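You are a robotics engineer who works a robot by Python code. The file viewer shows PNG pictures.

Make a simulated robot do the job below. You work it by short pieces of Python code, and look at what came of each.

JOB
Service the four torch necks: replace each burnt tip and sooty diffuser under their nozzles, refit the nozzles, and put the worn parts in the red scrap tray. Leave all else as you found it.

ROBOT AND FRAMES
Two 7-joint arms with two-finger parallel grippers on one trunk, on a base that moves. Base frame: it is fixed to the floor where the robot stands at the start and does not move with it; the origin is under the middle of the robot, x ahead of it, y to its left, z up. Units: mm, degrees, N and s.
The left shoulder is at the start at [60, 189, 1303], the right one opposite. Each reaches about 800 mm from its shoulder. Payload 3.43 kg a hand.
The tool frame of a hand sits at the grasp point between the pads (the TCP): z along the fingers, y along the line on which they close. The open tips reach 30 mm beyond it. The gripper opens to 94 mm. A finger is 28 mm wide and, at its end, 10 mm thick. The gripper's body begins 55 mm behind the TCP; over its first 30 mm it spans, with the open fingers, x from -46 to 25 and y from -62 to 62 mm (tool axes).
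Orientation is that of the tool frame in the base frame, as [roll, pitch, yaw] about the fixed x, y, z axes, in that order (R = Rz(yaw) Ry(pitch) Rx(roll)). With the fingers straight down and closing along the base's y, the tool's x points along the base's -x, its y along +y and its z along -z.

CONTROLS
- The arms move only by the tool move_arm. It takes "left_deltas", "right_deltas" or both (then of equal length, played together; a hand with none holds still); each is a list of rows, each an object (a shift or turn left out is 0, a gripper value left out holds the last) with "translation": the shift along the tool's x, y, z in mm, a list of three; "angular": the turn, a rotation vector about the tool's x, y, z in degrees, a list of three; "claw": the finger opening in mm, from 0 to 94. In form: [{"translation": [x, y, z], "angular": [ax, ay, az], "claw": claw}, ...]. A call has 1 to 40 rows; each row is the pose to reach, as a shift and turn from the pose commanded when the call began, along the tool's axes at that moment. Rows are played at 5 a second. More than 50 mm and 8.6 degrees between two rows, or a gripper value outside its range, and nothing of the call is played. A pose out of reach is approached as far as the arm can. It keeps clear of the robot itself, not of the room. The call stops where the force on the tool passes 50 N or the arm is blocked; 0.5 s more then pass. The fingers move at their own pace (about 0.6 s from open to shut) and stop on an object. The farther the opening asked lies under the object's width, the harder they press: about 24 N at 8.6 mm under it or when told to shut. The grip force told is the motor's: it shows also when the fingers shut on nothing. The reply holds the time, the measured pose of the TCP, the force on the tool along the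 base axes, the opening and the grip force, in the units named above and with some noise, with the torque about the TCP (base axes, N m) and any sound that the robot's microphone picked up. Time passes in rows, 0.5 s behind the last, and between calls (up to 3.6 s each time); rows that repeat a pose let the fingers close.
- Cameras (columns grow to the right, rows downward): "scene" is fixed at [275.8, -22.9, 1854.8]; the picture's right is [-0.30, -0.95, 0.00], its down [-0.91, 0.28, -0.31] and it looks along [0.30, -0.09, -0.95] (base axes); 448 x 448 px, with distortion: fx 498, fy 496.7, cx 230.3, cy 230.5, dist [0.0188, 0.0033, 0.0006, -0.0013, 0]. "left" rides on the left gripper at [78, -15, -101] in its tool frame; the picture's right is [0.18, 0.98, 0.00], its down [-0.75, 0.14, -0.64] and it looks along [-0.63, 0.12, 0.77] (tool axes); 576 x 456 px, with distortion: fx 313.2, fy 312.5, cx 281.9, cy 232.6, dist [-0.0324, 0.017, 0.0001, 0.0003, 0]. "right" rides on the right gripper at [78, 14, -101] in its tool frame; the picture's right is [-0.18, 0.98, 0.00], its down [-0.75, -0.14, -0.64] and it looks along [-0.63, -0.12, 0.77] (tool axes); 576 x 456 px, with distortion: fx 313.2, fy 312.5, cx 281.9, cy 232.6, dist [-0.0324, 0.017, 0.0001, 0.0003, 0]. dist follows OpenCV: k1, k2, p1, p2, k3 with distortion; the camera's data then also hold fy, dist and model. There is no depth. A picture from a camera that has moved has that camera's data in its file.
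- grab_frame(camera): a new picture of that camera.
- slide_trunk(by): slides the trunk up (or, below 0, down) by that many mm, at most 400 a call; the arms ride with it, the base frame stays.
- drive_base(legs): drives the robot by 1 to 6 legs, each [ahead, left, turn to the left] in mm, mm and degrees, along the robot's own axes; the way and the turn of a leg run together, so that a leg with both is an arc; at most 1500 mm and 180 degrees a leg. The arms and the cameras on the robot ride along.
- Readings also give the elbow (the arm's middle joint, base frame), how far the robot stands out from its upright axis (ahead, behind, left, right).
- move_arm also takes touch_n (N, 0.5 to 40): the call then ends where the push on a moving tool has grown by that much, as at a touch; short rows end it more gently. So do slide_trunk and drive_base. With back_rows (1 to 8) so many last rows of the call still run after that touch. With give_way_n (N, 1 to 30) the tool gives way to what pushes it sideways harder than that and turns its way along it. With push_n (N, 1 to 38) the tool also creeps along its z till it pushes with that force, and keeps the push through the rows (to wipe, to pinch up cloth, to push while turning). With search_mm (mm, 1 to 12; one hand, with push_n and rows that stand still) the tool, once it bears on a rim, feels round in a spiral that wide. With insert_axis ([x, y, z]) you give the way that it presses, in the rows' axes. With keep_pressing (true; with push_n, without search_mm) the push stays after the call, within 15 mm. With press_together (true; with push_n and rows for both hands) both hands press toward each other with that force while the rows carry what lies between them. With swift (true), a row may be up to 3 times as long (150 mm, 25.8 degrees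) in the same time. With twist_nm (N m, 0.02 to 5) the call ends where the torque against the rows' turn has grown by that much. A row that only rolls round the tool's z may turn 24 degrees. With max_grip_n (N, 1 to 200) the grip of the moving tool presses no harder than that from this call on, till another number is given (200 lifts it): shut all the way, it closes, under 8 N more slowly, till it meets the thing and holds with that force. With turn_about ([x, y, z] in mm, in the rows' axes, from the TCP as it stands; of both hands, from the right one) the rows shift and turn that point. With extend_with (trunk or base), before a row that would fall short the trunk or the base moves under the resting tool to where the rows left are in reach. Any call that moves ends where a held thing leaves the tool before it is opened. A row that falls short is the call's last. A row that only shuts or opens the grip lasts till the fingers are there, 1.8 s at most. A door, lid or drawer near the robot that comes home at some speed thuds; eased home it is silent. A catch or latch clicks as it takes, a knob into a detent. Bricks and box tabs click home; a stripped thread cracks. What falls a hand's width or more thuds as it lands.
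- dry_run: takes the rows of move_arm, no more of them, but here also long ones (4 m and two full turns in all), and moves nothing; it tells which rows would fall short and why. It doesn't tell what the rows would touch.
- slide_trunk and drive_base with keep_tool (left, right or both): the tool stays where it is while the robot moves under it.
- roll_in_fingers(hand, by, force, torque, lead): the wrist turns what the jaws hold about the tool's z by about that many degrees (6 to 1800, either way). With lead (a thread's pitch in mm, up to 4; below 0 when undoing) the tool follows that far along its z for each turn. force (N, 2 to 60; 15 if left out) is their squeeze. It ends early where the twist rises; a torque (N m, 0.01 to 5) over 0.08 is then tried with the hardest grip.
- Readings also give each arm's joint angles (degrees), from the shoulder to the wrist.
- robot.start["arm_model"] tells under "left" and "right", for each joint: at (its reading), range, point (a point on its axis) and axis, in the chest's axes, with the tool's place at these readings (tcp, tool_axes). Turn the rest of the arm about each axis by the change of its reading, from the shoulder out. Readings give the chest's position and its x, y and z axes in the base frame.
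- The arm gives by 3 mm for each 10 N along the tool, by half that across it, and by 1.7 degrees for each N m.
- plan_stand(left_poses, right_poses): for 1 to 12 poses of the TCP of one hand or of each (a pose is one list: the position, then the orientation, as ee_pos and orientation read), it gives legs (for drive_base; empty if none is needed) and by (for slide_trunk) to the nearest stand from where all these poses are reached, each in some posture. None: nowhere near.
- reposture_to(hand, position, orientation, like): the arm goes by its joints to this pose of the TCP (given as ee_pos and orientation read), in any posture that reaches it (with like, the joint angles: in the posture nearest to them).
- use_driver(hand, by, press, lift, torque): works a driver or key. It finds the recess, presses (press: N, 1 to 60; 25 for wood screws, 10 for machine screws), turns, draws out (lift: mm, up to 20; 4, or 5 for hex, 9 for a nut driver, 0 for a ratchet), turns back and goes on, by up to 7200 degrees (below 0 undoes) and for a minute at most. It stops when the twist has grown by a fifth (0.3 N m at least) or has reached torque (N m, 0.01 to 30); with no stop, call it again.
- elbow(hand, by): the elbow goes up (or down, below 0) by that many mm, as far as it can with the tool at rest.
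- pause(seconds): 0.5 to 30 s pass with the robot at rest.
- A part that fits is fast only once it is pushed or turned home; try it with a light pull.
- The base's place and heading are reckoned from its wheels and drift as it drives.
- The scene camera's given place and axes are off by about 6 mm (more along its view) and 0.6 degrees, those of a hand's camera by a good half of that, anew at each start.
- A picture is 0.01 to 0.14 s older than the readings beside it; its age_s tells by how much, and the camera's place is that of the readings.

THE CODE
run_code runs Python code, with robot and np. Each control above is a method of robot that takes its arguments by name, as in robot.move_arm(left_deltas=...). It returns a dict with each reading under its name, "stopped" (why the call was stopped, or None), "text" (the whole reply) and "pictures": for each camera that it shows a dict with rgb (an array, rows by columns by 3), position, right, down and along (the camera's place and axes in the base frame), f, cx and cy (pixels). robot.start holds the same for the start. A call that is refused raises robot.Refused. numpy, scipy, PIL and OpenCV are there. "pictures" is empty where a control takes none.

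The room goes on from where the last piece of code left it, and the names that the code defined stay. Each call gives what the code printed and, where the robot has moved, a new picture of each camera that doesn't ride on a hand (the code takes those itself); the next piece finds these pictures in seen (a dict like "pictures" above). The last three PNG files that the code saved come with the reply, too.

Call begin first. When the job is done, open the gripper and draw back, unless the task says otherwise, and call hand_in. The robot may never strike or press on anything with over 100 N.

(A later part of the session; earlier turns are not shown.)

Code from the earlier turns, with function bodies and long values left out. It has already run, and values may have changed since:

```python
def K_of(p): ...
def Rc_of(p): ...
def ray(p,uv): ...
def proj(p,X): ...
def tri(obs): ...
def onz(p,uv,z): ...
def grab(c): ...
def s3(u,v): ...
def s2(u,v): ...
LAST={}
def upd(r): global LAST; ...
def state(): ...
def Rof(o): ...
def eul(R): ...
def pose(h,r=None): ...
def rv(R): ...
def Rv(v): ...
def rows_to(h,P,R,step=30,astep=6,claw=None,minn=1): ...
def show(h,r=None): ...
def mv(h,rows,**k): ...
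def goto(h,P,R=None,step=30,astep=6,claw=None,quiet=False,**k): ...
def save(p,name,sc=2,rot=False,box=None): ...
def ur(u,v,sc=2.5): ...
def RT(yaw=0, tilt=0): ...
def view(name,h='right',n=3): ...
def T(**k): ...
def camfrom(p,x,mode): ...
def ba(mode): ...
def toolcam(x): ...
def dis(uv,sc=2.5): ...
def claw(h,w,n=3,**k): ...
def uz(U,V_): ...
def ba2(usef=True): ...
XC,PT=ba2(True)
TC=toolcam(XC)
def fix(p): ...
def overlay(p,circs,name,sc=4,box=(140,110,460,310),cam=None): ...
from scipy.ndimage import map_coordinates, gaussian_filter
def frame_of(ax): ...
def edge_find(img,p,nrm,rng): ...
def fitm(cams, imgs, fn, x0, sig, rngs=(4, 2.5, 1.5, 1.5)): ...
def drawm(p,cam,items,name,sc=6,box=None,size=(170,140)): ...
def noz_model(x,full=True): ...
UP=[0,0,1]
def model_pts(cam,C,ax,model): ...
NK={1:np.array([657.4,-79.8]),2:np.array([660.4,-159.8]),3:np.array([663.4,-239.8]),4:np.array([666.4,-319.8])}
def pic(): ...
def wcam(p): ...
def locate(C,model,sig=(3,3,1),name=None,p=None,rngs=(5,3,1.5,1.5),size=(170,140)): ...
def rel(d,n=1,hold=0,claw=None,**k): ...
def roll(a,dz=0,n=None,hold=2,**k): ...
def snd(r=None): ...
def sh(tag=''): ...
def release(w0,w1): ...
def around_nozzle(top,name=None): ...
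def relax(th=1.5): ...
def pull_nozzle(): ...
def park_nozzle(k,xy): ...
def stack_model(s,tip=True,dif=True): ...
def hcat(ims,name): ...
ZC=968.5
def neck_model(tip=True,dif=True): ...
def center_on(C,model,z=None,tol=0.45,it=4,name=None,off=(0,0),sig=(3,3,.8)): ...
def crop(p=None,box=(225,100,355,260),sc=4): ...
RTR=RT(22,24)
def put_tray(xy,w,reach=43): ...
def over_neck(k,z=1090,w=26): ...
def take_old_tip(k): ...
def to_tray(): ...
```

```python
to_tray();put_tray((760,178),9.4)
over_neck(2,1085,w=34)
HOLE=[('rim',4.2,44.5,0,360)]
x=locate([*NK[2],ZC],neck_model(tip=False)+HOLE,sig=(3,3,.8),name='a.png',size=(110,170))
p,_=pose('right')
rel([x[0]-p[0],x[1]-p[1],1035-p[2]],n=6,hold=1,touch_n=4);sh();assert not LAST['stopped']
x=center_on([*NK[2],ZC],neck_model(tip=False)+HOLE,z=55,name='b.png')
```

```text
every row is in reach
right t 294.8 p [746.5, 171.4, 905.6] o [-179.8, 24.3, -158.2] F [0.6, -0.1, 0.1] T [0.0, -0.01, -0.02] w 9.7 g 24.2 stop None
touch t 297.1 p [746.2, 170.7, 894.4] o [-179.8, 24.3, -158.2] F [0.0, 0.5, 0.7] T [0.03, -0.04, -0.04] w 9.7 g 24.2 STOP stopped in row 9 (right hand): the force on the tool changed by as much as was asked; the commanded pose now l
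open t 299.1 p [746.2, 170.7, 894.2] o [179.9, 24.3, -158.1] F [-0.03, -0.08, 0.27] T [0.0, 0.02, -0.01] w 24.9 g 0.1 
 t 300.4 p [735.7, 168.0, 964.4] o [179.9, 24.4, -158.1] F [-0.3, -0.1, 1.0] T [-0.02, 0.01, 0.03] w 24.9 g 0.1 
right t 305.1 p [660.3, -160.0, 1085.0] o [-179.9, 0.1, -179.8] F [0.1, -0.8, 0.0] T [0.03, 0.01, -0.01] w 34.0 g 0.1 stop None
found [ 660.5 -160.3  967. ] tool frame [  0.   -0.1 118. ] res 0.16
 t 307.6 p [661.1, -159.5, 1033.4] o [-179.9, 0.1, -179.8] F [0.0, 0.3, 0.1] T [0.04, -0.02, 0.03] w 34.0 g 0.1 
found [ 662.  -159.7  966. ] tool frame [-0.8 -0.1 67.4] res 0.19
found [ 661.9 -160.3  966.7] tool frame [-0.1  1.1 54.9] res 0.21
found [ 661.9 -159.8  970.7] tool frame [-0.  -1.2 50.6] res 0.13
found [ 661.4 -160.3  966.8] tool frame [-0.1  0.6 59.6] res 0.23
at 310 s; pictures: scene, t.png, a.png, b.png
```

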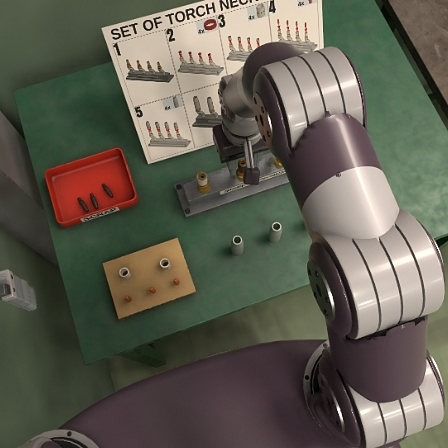

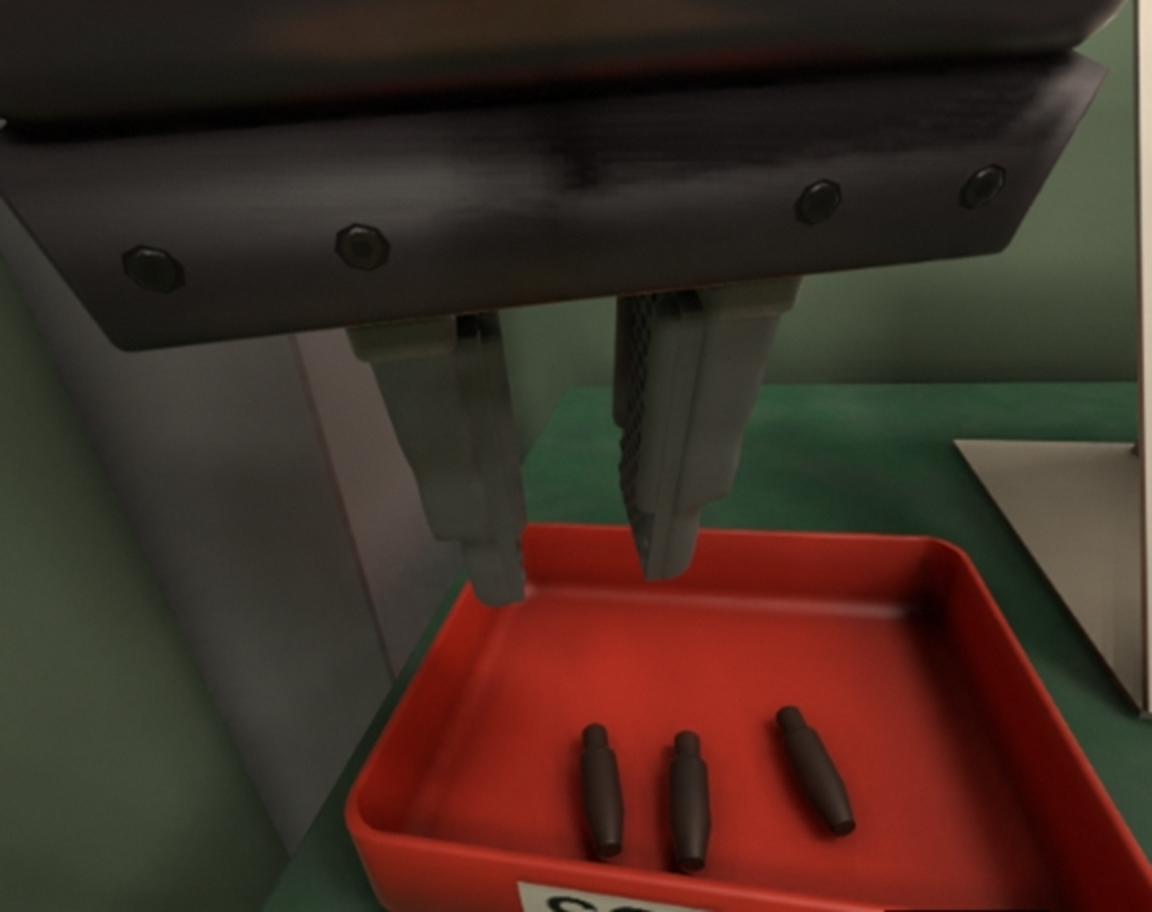

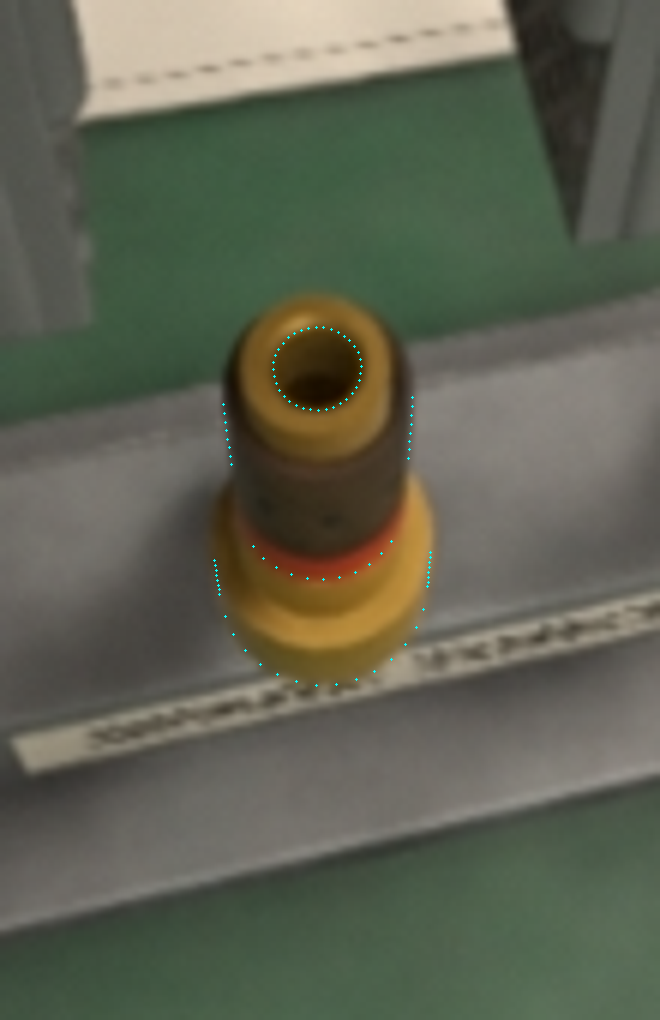

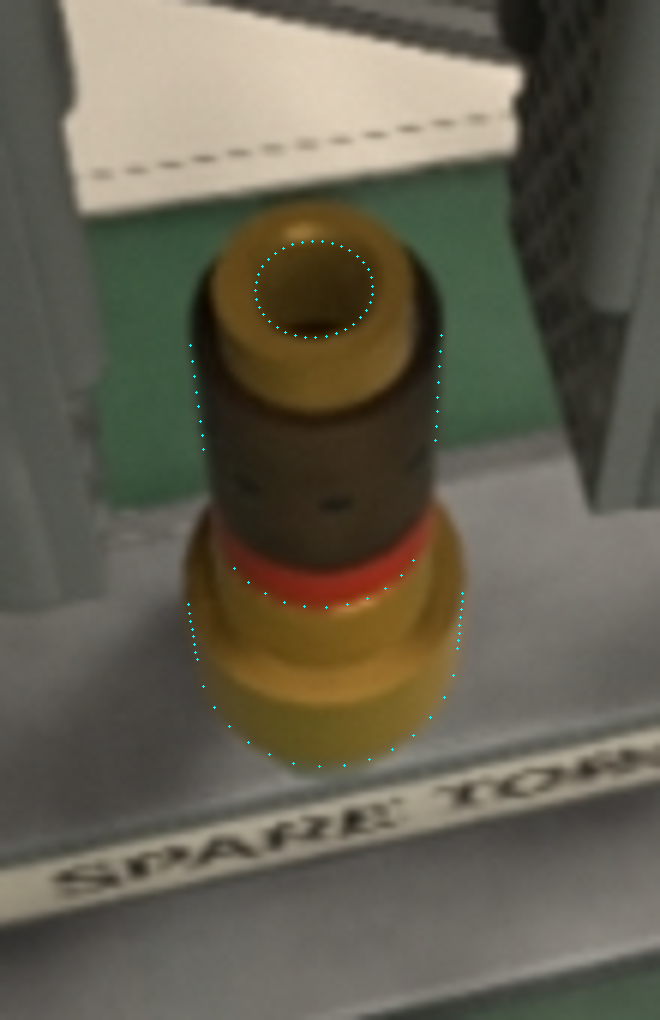

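```python
p,_=pose('right');print(p)
rel([0,0,1022.5-p[2]],hold=2);sh()
x=locate([*NK[2],ZC],neck_model(tip=False)+HOLE,sig=(3,3,.5))
def lift_diffuser(steps=(3,6,10,15,45)):
    claw('right',0,4);sh('grip');relax()
    ims=[crop()]
    for d in steps:
        rel([0,0,d],n=max(3,int(d/5)),hold=2,touch_n=6);sh('pull')
        if LAST['stopped']: break
        relax()
        if d in (10,45): ims.append(crop())
    hcat(ims,'b.png')
lift_diffuser()
```

```text
[ 661.1 -160.8 1026.4]
 t 310.8 p [662.8, -161.8, 1021.8] o [-179.9, 0.1, -179.8] F [0.05, 0.38, 0.02] T [0.04, -0.03, 0.03] w 34.0 g 0.0 
found [ 662.2 -161.1  966.2] tool frame [ 0.7  0.8 55.6] res 0.23
grip t 312.0 p [661.2, -160.7, 1021.8] o [-179.9, 0.1, -179.8] F [-0.16, 1.24, 0.07] T [0.03, 0.05, -0.02] w 17.3 g 23.9 
pull t 313.2 p [661.9, -160.7, 1025.4] o [-180.0, 0.1, -179.8] F [0.9, 1.48, -0.98] T [0.06, 0.0, -0.02] w 17.3 g 24.0 
relax t 314.1 p [662.0, -160.3, 1025.5] o [-179.9, 0.1, -179.8] F [-0.3, 0.13, 0.02] T [-0.04, 0.0, -0.02] w 17.3 g 24.1 
pull t 315.3 p [661.5, -159.6, 1031.6] o [-179.9, 0.1, -179.8] F [-0.16, -0.21, -0.32] T [0.0, 0.04, 0.0] w 17.3 g 24.1 
pull t 316.5 p [661.3, -161.0, 1042.4] o [-180.0, 0.1, -179.8] F [0.82, 1.8, -0.78] T [0.06, -0.06, 0.01] w 17.3 g 23.5 
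relax t 317.4 p [661.5, -160.6, 1042.5] o [-179.9, 0.1, -179.8] F [-0.13, 0.11, -0.38] T [-0.01, 0.01, 0.0] w 17.3 g 24.3 
pull t 318.6 p [662.8, -159.4, 1058.0] o [-179.9, 0.0, -179.8] F [0.04, 0.65, -0.1] T [0.01, -0.02, 0.01] w 17.3 g 23.9 
pull t 321.0 p [660.4, -160.8, 1103.2] o [-179.9, 0.1, -179.8] F [-0.7, -0.24, -0.05] T [-0.02, 0.03, 0.0] w 17.3 g 24.1
at 321 s; pictures: scene, b.png
```

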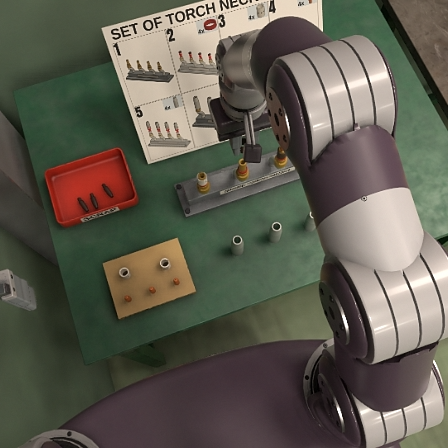

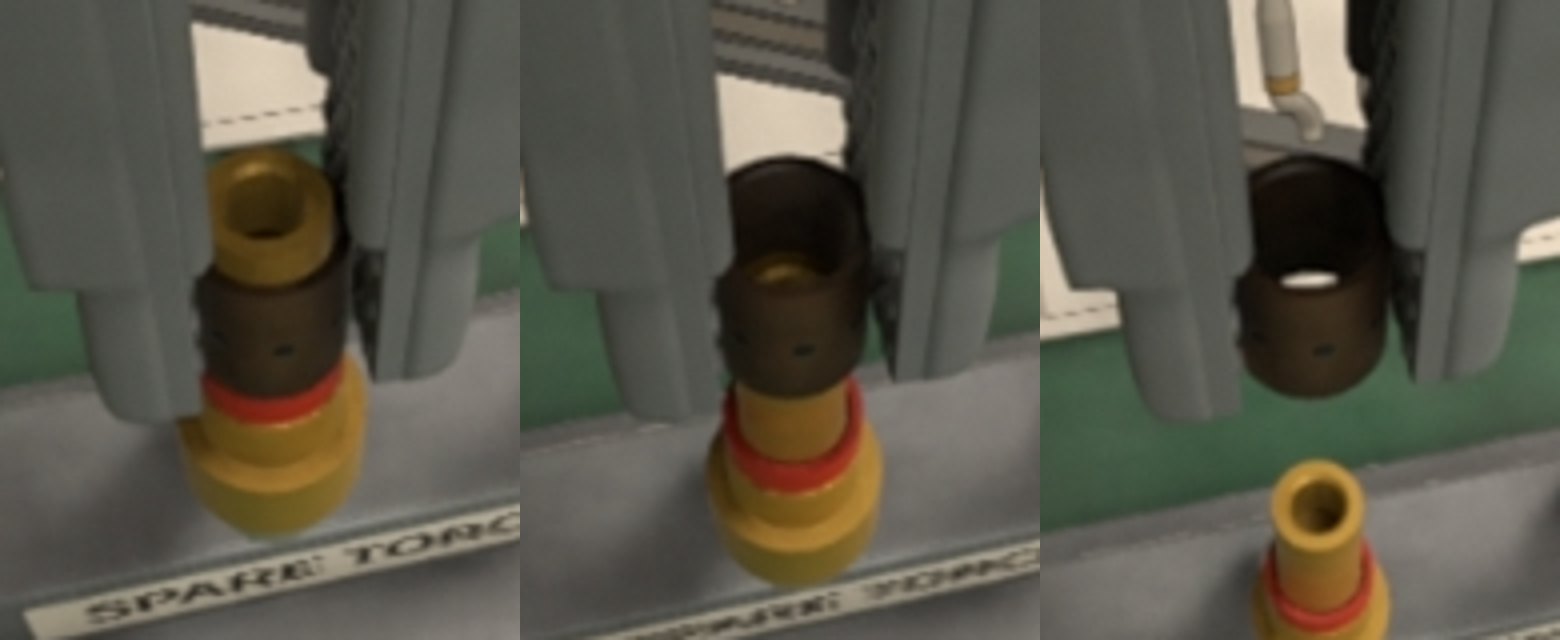

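```python
to_tray()
for xy in ((798,125),(798,165),(795,100)):
    P=np.array([*xy,853])-RTR[:,2]*39
    print(xy,robot.dry_run(right_deltas=rows_to('right',P,RTR))['text'][:200])
put_tray((798,150),17.3,reach=39)
```

```text
(798, 125) every row is in reach
(798, 165) right hand would fall short: row 8 (row 8: the arm would meet the robot's body; short by 4.0 mm and 0.0 degrees; the last pose is in reach with the trunk moved by -50.0 mm; with extend_with the robot 
(795, 100) every row is in reach
every row is in reach
right t 327.5 p [786.7, 144.4, 902.0] o [179.9, 23.9, -158.1] F [-0.4, -0.3, -0.6] T [0.03, -0.04, 0.04] w 17.3 g 23.2 stop None
touch t 329.9 p [786.2, 145.5, 890.0] o [179.9, 23.9, -158.1] F [0.4, 1.3, 1.1] T [-0.01, 0.01, 0.04] w 17.3 g 24.4 STOP stopped in row 9 (right hand): the force on the tool changed by as much as was asked; the commanded pose now l
open t 331.9 p [786.7, 145.4, 889.5] o [179.8, 23.7, -158.2] F [0.15, 0.04, 0.07] T [0.01, 0.0, -0.01] w 33.5 g 0.0 
 t 333.2 p [775.5, 140.3, 959.3] o [179.7, 23.8, -158.2] F [0.5, 0.4, -0.2] T [0.01, 0.04, 0.0] w 33.5 g 0.0
at 335 s; pictures: scene, t.png
```

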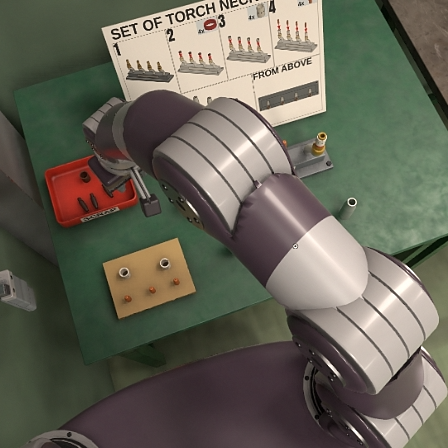

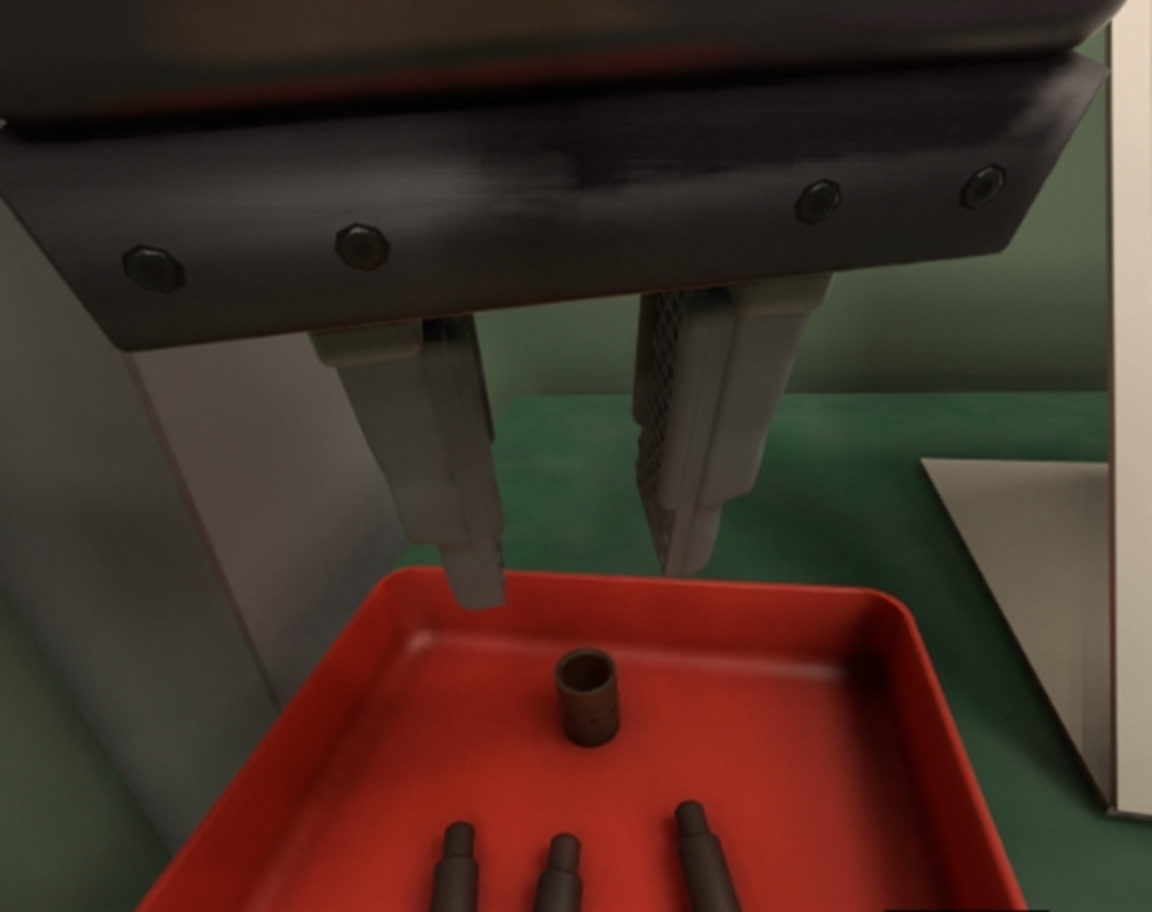

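```python
over_neck(3,1085,w=34)
x=locate([*NK[3],ZC],neck_model(),sig=(3,3,.5))
p,_=pose('right')
rel([x[0]-p[0],x[1]-p[1],1030-p[2]],n=7,hold=1,touch_n=4);sh();assert not LAST['stopped']
x=center_on([*NK[3],ZC-.5],neck_model(),sig=(3,3,.5),it=2)
p,_=pose('right');rel([0,0,1022-p[2]],n=2,hold=2);sh()
x=center_on([*NK[3],ZC-.5],neck_model(),sig=(3,3,.5),name='a.png',it=3)
claw('right',0,4);sh('grip');relax(1.0)
ims=[crop()]
for d in (5,8,8):
    rel([0,0,d],n=3,hold=3,touch_n=6);sh('pull');assert not LAST['stopped'];relax(1.0)
ims.append(crop())
rel([0,0,12],n=4,hold=2,touch_n=3);sh('pull');ims.append(crop());hcat(ims,'b.png')
```

```text
right t 339.0 p [663.4, -240.2, 1084.9] o [179.8, -0.1, -179.7] F [0.5, -0.3, -0.5] T [-0.01, 0.01, -0.02] w 33.5 g 0.0 stop None
found [ 663.9 -240.8  968.6] tool frame [ -0.7  -1.  116.3] res 0.25
 t 341.6 p [664.2, -240.1, 1030.5] o [179.7, -0.1, -179.7] F [0.6, -0.1, -0.5] T [0.02, 0.0, 0.02] w 33.5 g 0.1 
found [ 664.7 -240.2  968. ] tool frame [-0.7 -0.4 62.5] res 0.26
found [ 663.6 -239.5  968. ] tool frame [ 0.3 -0.  62.2] res 0.28
 t 343.1 p [664.0, -240.0, 1022.0] o [179.7, -0.1, -179.7] F [0.8, -0.38, 0.14] T [-0.01, 0.03, -0.01] w 33.5 g 0.1 
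found [ 664.7 -239.4  968.2] tool frame [-0.8  0.4 53.8] res 0.31
found [ 663.5 -240.3  968. ] tool frame [ 0.5 -0.3 53.9] res 0.27
found [ 663.6 -240.3  968. ] tool frame [ 0.4 -0.4 53.9] res 0.28
grip t 345.7 p [665.2, -240.8, 1022.3] o [179.7, -0.1, -179.7] F [0.03, 0.08, -0.01] T [-0.02, 0.02, 0.03] w 17.4 g 23.7 
pull t 347.1 p [663.6, -239.7, 1026.2] o [179.7, -0.1, -179.7] F [0.06, 0.01, -0.29] T [0.03, -0.04, -0.02] w 17.4 g 24.5 
pull t 348.5 p [664.2, -240.0, 1033.7] o [179.7, -0.1, -179.7] F [0.18, -0.03, 0.16] T [0.01, -0.03, 0.02] w 17.4 g 24.1 
pull t 349.9 p [664.2, -240.7, 1043.4] o [179.7, -0.1, -179.7] F [-0.18, -0.17, -0.21] T [-0.01, 0.01, 0.03] w 17.4 g 23.9 
pull t 351.3 p [664.9, -239.8, 1055.2] o [179.7, -0.1, -179.7] F [0.23, -0.45, 0.33] T [0.0, -0.01, -0.01] w 17.4 g 24.1
at 351 s; pictures: scene, a.png, b.png
```

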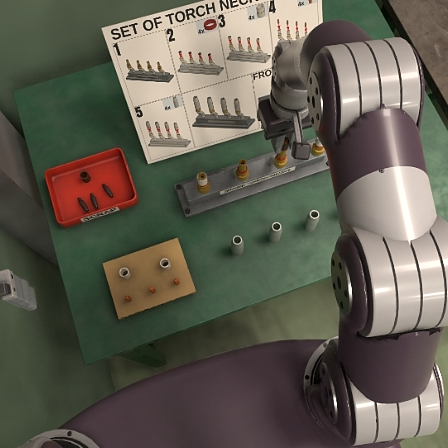

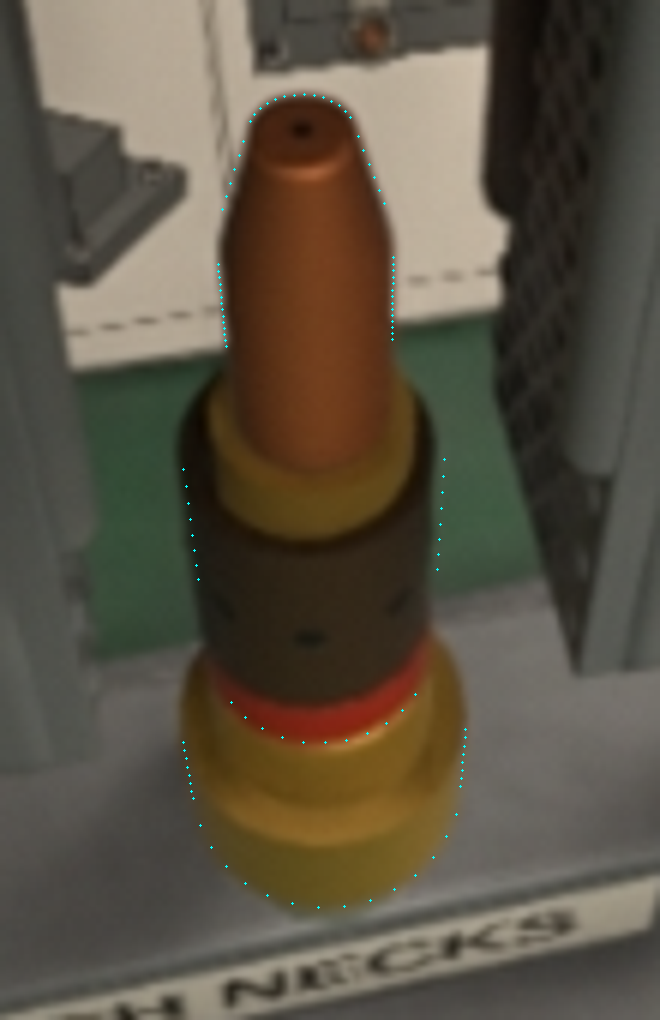

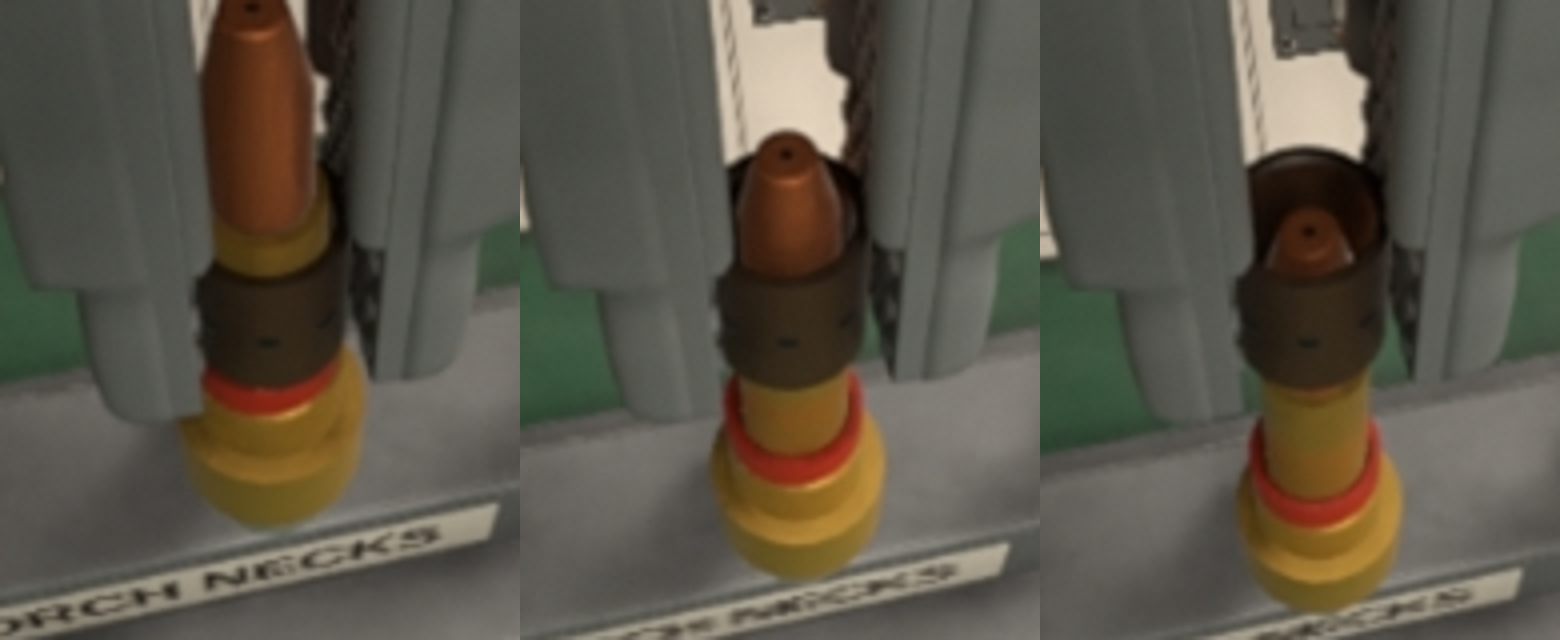

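```python
rel([0,0,22],n=6,hold=1,touch_n=3);sh('pull');assert not LAST['stopped']
i1=crop()
rel([0,0,25],n=4,hold=1);hcat([i1,crop()],'b.png')
to_tray();put_tray((797,104),17.3,reach=39)
goto('right',[570,36,1080],RT(0,0),claw=34,quiet=True)
goto('right',[*PT['dA'][:2],945],RT(0,0),claw=34)
DIF=lambda Ro=9.3,Ri=7.4,H=22:[('rim',Ro,0,100,260),('rim',Ri,0,0,360),('side',Ro,-1,Ro,-H+2),('rim',Ro,-H,-70,70)]
p=pic();cam=wcam(p)
fn=lambda x:(x[:3],UP,DIF(*x[3:]))
x,e=fitm([cam],[p['rgb']],fn,[*PT['dA'],9.3,7.4,22],[2,2,.5,.5,.5,1.5]);print(x.round(2).tolist(),e)
drawm(p,cam,[fn(x)],'a.png',sc=8,size=(110,110));
```

```text
pull t 352.9 p [664.9, -239.0, 1077.0] o [179.7, -0.1, -179.7] F [0.7, 0.4, 0.4] T [0.0, 0.01, 0.02] w 17.4 g 24.2 
every row is in reach
right t 361.8 p [782.0, 97.4, 900.3] o [-179.7, 23.9, -157.8] F [0.1, -0.9, 0.5] T [0.02, 0.01, -0.02] w 17.4 g 24.4 stop None
touch t 364.2 p [783.6, 97.6, 887.9] o [-179.7, 23.9, -157.8] F [0.2, 0.4, 1.1] T [0.02, 0.0, 0.02] w 17.4 g 23.7 STOP stopped in row 10 (right hand): the force on the tool changed by as much as was asked; the commanded pose now 
open t 365.9 p [784.1, 97.4, 888.2] o [-179.7, 24.0, -157.8] F [0.14, -0.12, 0.31] T [0.02, 0.0, 0.01] w 33.2 g 0.1 
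 t 367.3 p [774.7, 91.2, 958.6] o [-179.8, 24.2, -157.7] F [0.1, -0.1, -0.2] T [0.01, -0.01, -0.01] w 33.2 g 0.0 
right t 372.0 p [554.5, 33.9, 943.0] o [-179.7, -0.5, -179.6] F [0.5, 0.1, 0.8] T [0.0, 0.0, -0.05] w 33.2 g 0.0 stop None
[554.75, 34.7, 891.93, 8.33, 8.36, 26.13] 0.2523982171525495
at 372 s; pictures: scene, b.png, t.png, a.png
```

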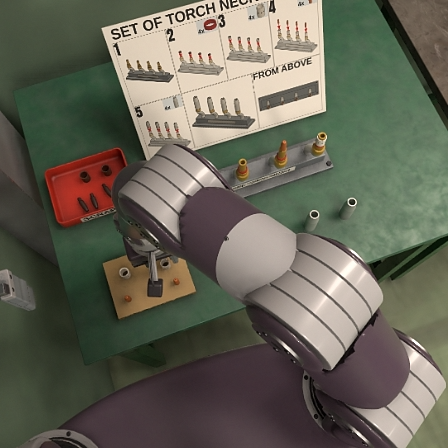

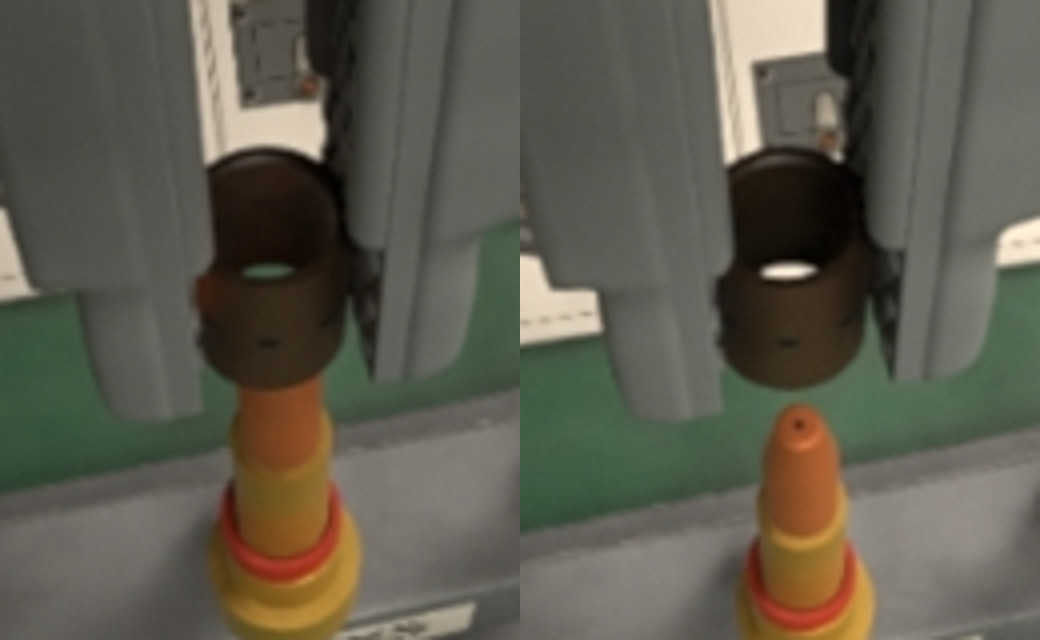

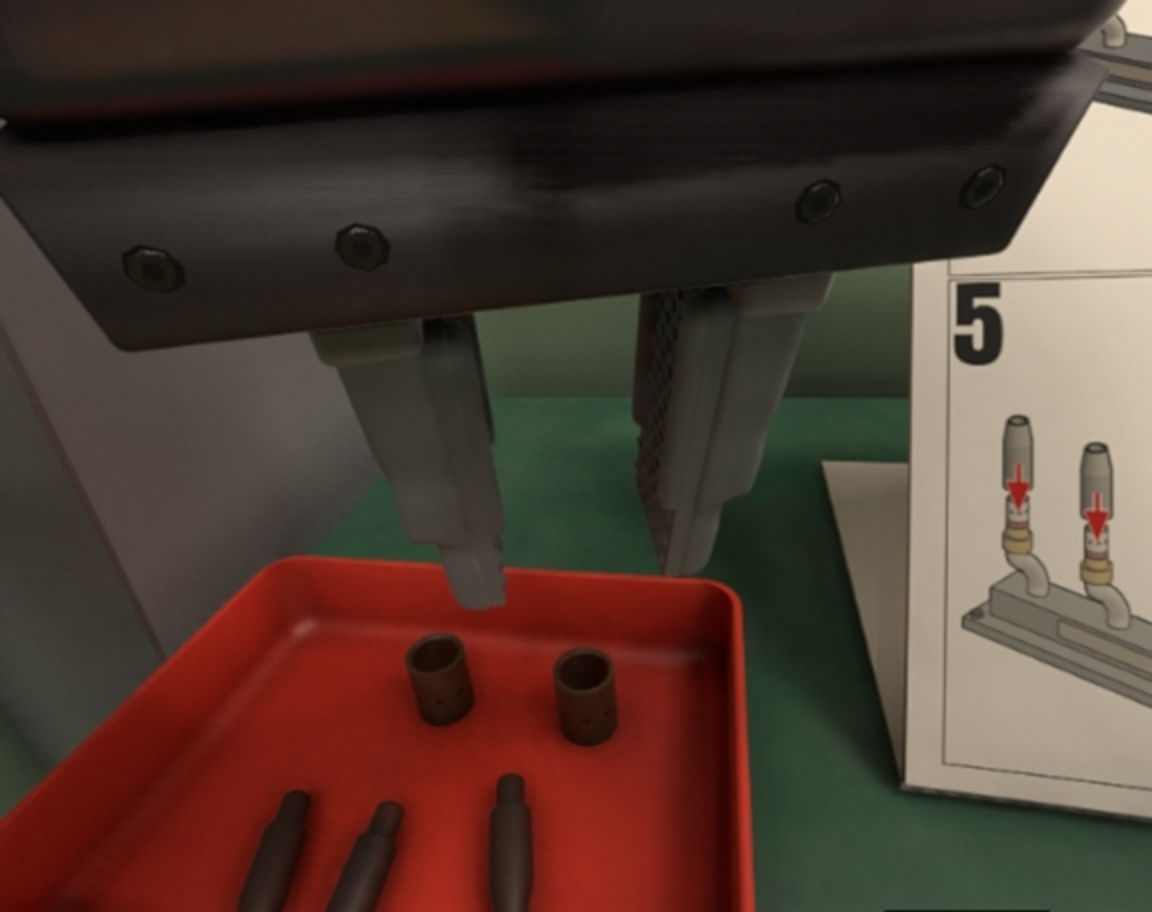

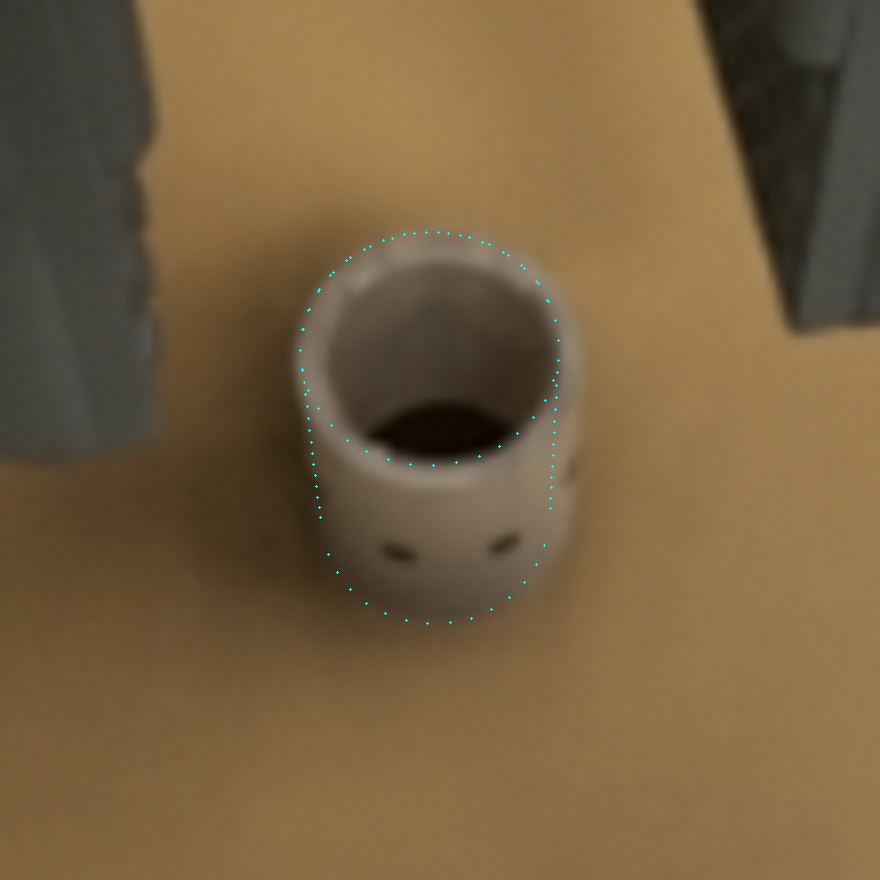

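```python
def coarse(cam,img,C,ax,model,dirs,rng=3,st=0.5):
    g=gaussian_filter(img.astype(float),(.8,.8,0)); gy,gx=np.gradient(g,axis=(0,1))
    P,Q=model_pts(cam,C,ax,model);p=proj(cam,P);t=proj(cam,Q)-p;t/=np.linalg.norm(t,axis=1)[:,None];n=np.c_[t[:,1],-t[:,0]]
    J=[(proj(cam,P+d)-p) for d in dirs]
    best=(-1,0,0)
    for a in np.arange(-rng,rng+.01,st):
        for b in np.arange(-rng,rng+.01,st):
            q=p+a*J[0]+b*J[1]
            s=np.stack([map_coordinates(gx[...,c],[q[:,1],q[:,0]],order=1)*n[:,0]+map_coordinates(gy[...,c],[q[:,1],q[:,0]],order=1)*n[:,1] for c in range(3)],1)
            sc=np.sqrt(np.linalg.norm(s,axis=1)).mean()
            if sc>best[0]:best=(sc,a,b)
    return np.array(C,float)+best[1]*np.array(dirs[0])+best[2]*np.array(dirs[1])
def locate(C,model,sig=(3,3,1),name=None,p=None,rngs=(2,1.5,1.5),size=(170,140),rng=3.5):
    p=p or pic(); cam=wcam(p)
    C=coarse(cam,p['rgb'],C,UP,model,[np.array([1.,0,0]),np.array([0,1.,0])],rng)
    fn=lambda x:(x[:3],UP,model)
    x,e=fitm([cam],[p['rgb']],fn,C,sig,rngs)
    if name: drawm(p,cam,[fn(x)],name,size=size)
    print('found',x,'tool frame',p['R'].T@(x-p['tcp']),'res %.2f'%e)
    return x
DM=DIF(9.25,7.45,23)
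x=locate(PT['dA'],DM,sig=(3,3,.5))
p,_=pose('right')
goto('right',[x[0],x[1],915],RT(0,0),step=8,touch_n=3);assert not LAST['stopped']
x=center_on(PT['dA'],DM,sig=(3,3,.5),it=2)
p,_=pose('right');rel([0,0,905-p[2]],n=3,hold=2,touch_n=3);sh()
x=center_on([x[0],x[1],892],DM,sig=(3,3,.5),it=3,name='a.png')
p=pic();cam=wcam(p)
xx,e=fitm([cam],[p['rgb']],fn,[*x,9.25,7.45,23],[2,2,.5,.5,.5,1.5],rngs=(1.5,1.5));print(xx.round(2).tolist(),e)
```

```text
found [555.2  33.9 889.2] tool frame [-1.2  0.3 53.8] res 0.31
right t 373.5 p [553.5, 35.7, 914.7] o [179.9, 0.0, 179.7] F [0.1, -0.2, 0.0] T [-0.01, 0.04, 0.03] w 33.2 g 0.2 stop None
found [554.5  34.8 888.9] tool frame [-1.  -1.  25.8] res 0.37
found [553.3  36.4 890.3] tool frame [ 0.3  0.  25.2] res 0.38
 t 375.3 p [555.0, 33.8, 905.1] o [179.9, 0.0, 179.7] F [0.39, 0.1, 0.19] T [0.02, 0.0, 0.03] w 33.2 g 0.1 
found [553.9  34.6 890.3] tool frame [ 1.1  0.8 14.8] res 0.39
found [553.5  35.  889.7] tool frame [-0.6  0.5 14.1] res 0.40
found [554.3  34.1 890.8] tool frame [ 0.8 -0.2 13.9] res 0.39
[554.15, 34.17, 890.73, 9.35, 7.34, 21.24] 0.18622150753467032
at 377 s; pictures: scene, a.png
```

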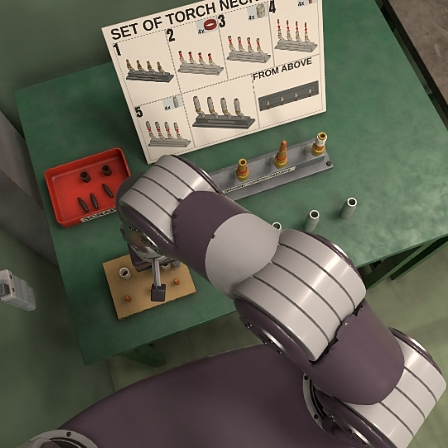

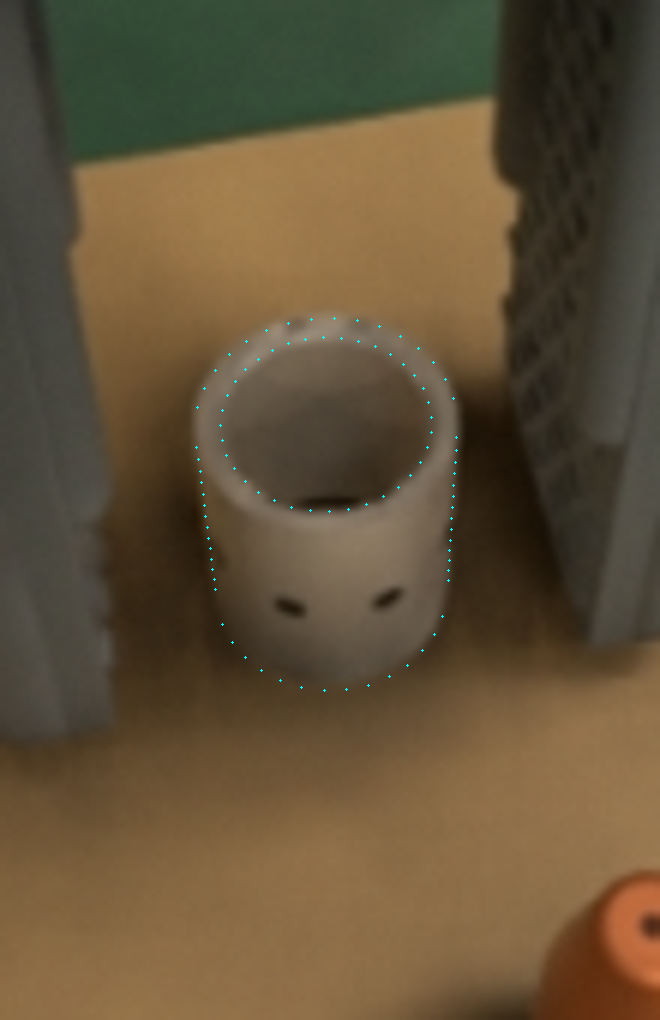

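```python
DM=DIF(9.33,7.4,21.8)
claw('right',0,4);sh('grip')
G0=pic()
rel([0,0,10],n=3,hold=1,touch_n=5);sh()
rel([0,0,40],n=4,hold=1);sh()
HD=[('rim',9.33,0,140,220),('rim',7.4,0,-60,60),('rim',7.4,0,135,225),('rim',9.33,-21.8,-65,65)]
def held(C,model,sig=(2,1,1),name=None,p=None,tilt=0.002,size=(90,110)):
    p=p or pic()
    fn=lambda x:(x[:3],[x[3],x[4],-1],model)
    x,e=fitm([TC],[p['rgb']],fn,[*C,0,0],[*sig,tilt,tilt],rngs=(2.5,1.5,1.5))
    if name: drawm(p,TC,[fn(x)],name,sc=8,size=size)
    print('held',x.round(2).tolist(),'res %.2f'%e);return x
hx=held([0.8,0,13.9],HD,sig=(2,1,.4),name='a.png')
```

```text
grip t 377.9 p [552.7, 36.5, 904.4] o [-179.8, 0.5, 179.8] F [-0.02, -0.25, -0.11] T [0.02, -0.02, 0.01] w 17.1 g 23.7 
 t 378.9 p [553.9, 36.5, 913.5] o [-179.8, 0.5, 179.8] F [-0.3, -0.2, -0.2] T [0.02, 0.03, 0.01] w 17.1 g 23.7 
 t 380.1 p [554.5, 35.2, 954.6] o [-179.8, 0.5, 179.8] F [-0.4, -0.2, -0.1] T [-0.03, 0.0, -0.03] w 17.1 g 24.4 
held [0.07, -0.02, 14.48, 0.0, 0.0] res 0.26
at 380 s; pictures: scene, a.png
```

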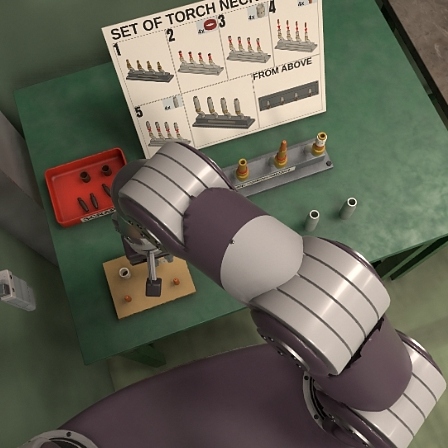

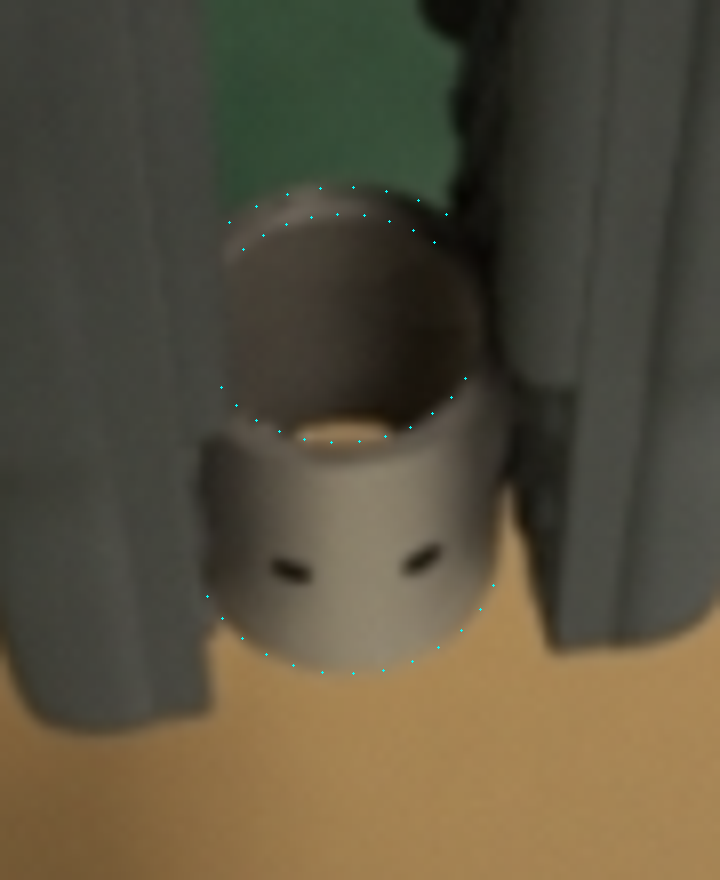

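```python
def to_neck(k,z):
    p,_=pose('right')
    goto('right',[p[0],p[1],1110],None,quiet=True)
    goto('right',[*NK[k],1110],RT(0,0),quiet=True)
    goto('right',[*NK[k],z],RT(0,0),step=15)
BARE=[('side',12.45,-12.6,12.45,-1,(1,-1),8),('rim',12.45,-13.6,-75,75),('rim',12.45,0,80,115),('rim',12.45,0,-115,-80),('rim',9.05,12,-55,55)]
HOLD=lambda h1:[('side',7.1,26,7.1,h1,(1,-1),8)]
to_neck(2,1080)
x=locate([*NK[2],ZC-.5],BARE+HOLD(43)+HOLE,sig=(3,3,.5),name='a.png',size=(110,170))
p,_=pose('right')
rel([x[0]-p[0],x[1]-p[1],1054-p[2]],n=4,hold=2,touch_n=3);sh();assert not LAST['stopped']
x=center_on([x[0],x[1],ZC-.5],BARE+HOLD(36),sig=(3,3,.5),name='b.png',tol=.3,it=5)
```

```text
right t 385.6 p [661.6, -160.4, 1078.6] o [-179.7, 0.0, -179.7] F [0.4, 0.2, -0.4] T [0.02, -0.01, 0.02] w 17.1 g 24.1 stop None
found [ 660.9 -159.8  965.7] tool frame [  0.6   1.2 112.9] res 0.17
 t 387.1 p [658.4, -159.6, 1055.1] o [-179.7, 0.0, -179.7] F [0.31, -0.69, -0.4] T [-0.03, 0.01, -0.03] w 17.1 g 23.9 
found [ 660.6 -159.6  967.1] tool frame [-2.2  0.5 88. ] res 0.27
found [ 660.7 -160.3  967.9] tool frame [ 0.2  0.9 88.4] res 0.28
found [ 660.8 -160.2  967.9] tool frame [ 0.2  0.5 88.5] res 0.31
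found [ 660.7 -160.2  968. ] tool frame [ 0.2  0.5 88.4] res 0.26
found [ 660.7 -161.5  967.4] tool frame [ 0.8 -0.1 87.7] res 0.26
at 390 s; pictures: scene, a.png, b.png
```

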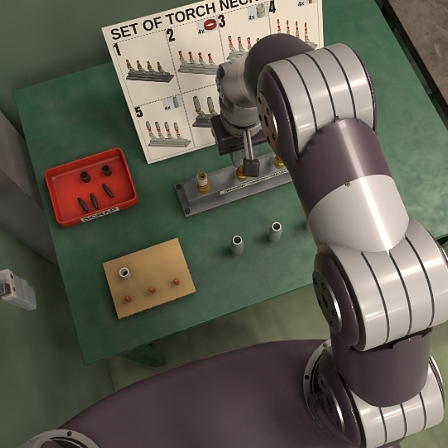

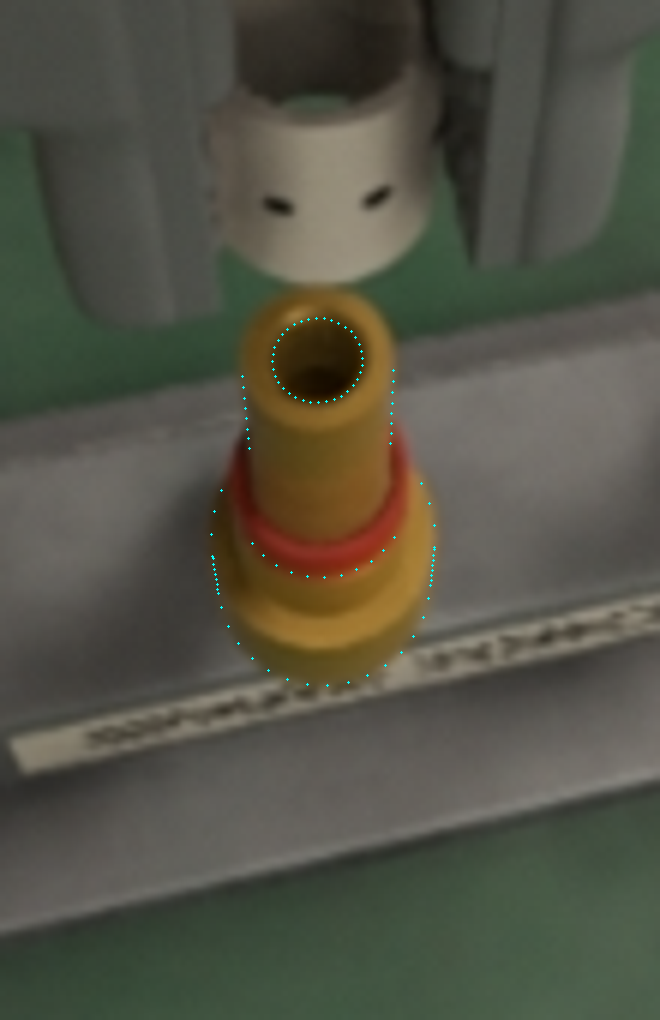

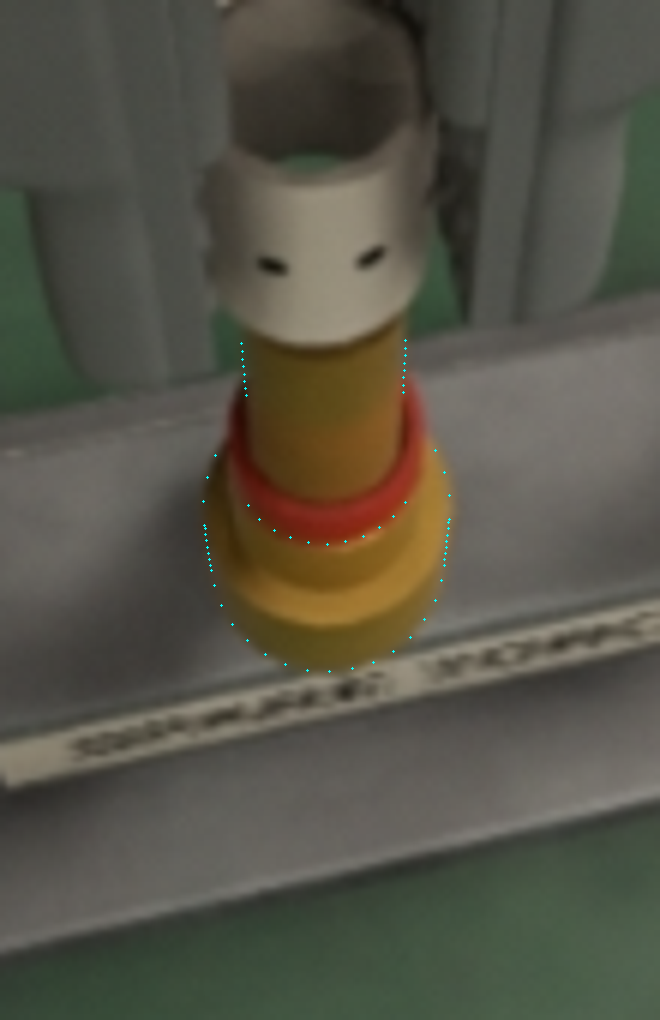

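```python
rel([0.3,0,-14],n=14,touch_n=2.5);sh()
state();sh()
hcat([crop()],'a.png')
```

```text
t 392.8 p [662.1, -159.5, 1047.4] o [-179.7, 0.0, -179.7] F [0.2, -0.2, 0.2] T [-0.02, -0.02, -0.01] w 17.1 g 24.3 STOP stopped in row 10 (right hand): the force on the tool changed by as much as was asked; the commanded pose now 
 t 393.3 p [662.2, -159.7, 1047.4] o [-179.7, 0.0, -179.7] F [-0.08, -0.03, -0.02] T [-0.01, 0.03, -0.01] w 17.1 g 24.0
at 393 s; pictures: scene, a.png
```

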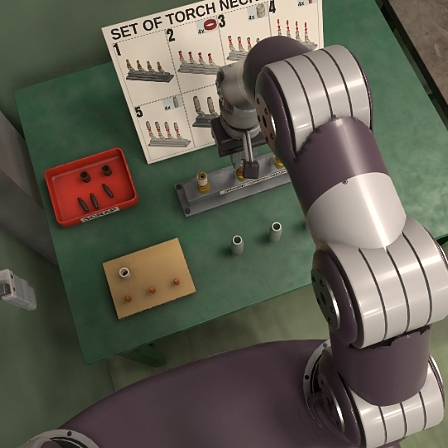

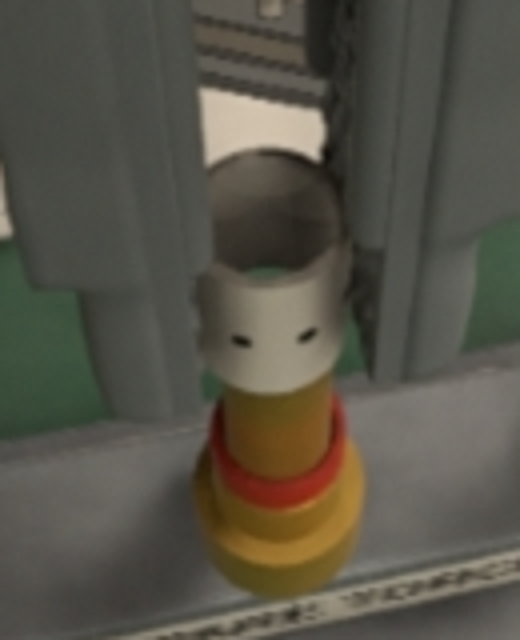

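```python
def tool_fit(C,model,sig=(2,2,.15),name=None,p=None,rng=2.5,size=(100,150)):
    # fit in the tool frame; axis = base up
    p=p or pic(); ax=p['R'].T@np.array([0,0,1.])
    C=coarse(TC,p['rgb'],C,ax,model,[np.array([1.,0,0]),np.array([0,1.,0])],rng)
    fn=lambda x:(x[:3],ax,model)
    x,e=fitm([TC],[p['rgb']],fn,C,sig,(2,1.5,1.5))
    if name: drawm(p,TC,[fn(x)],name,sc=8,size=size)
    return x,ax,e
x,ax,e=tool_fit([0,0,81],BARE+HOLD(36),name='a.png');print(x.round(2).tolist(),ax.round(4).tolist(),e,(x+44.5*ax).round(2).tolist())
x,ax,e=tool_fit([0,0,81],BARE+HOLD(36),sig=(2,2,3));print(x.round(2).tolist(),e)
hx=held([0.1,0,14.4],HD,sig=(2,1,.4))
```

```text
[0.96, -0.36, 81.0] [0.0, -0.0052, -1.0] 0.18944332669423938 [0.96, -0.59, 36.51]
[0.89, -0.37, 81.15] 0.22767681835537018
held [0.54, 0.04, 13.58, -0.0, -0.0] res 0.18
at 393 s; pictures: a.png
```

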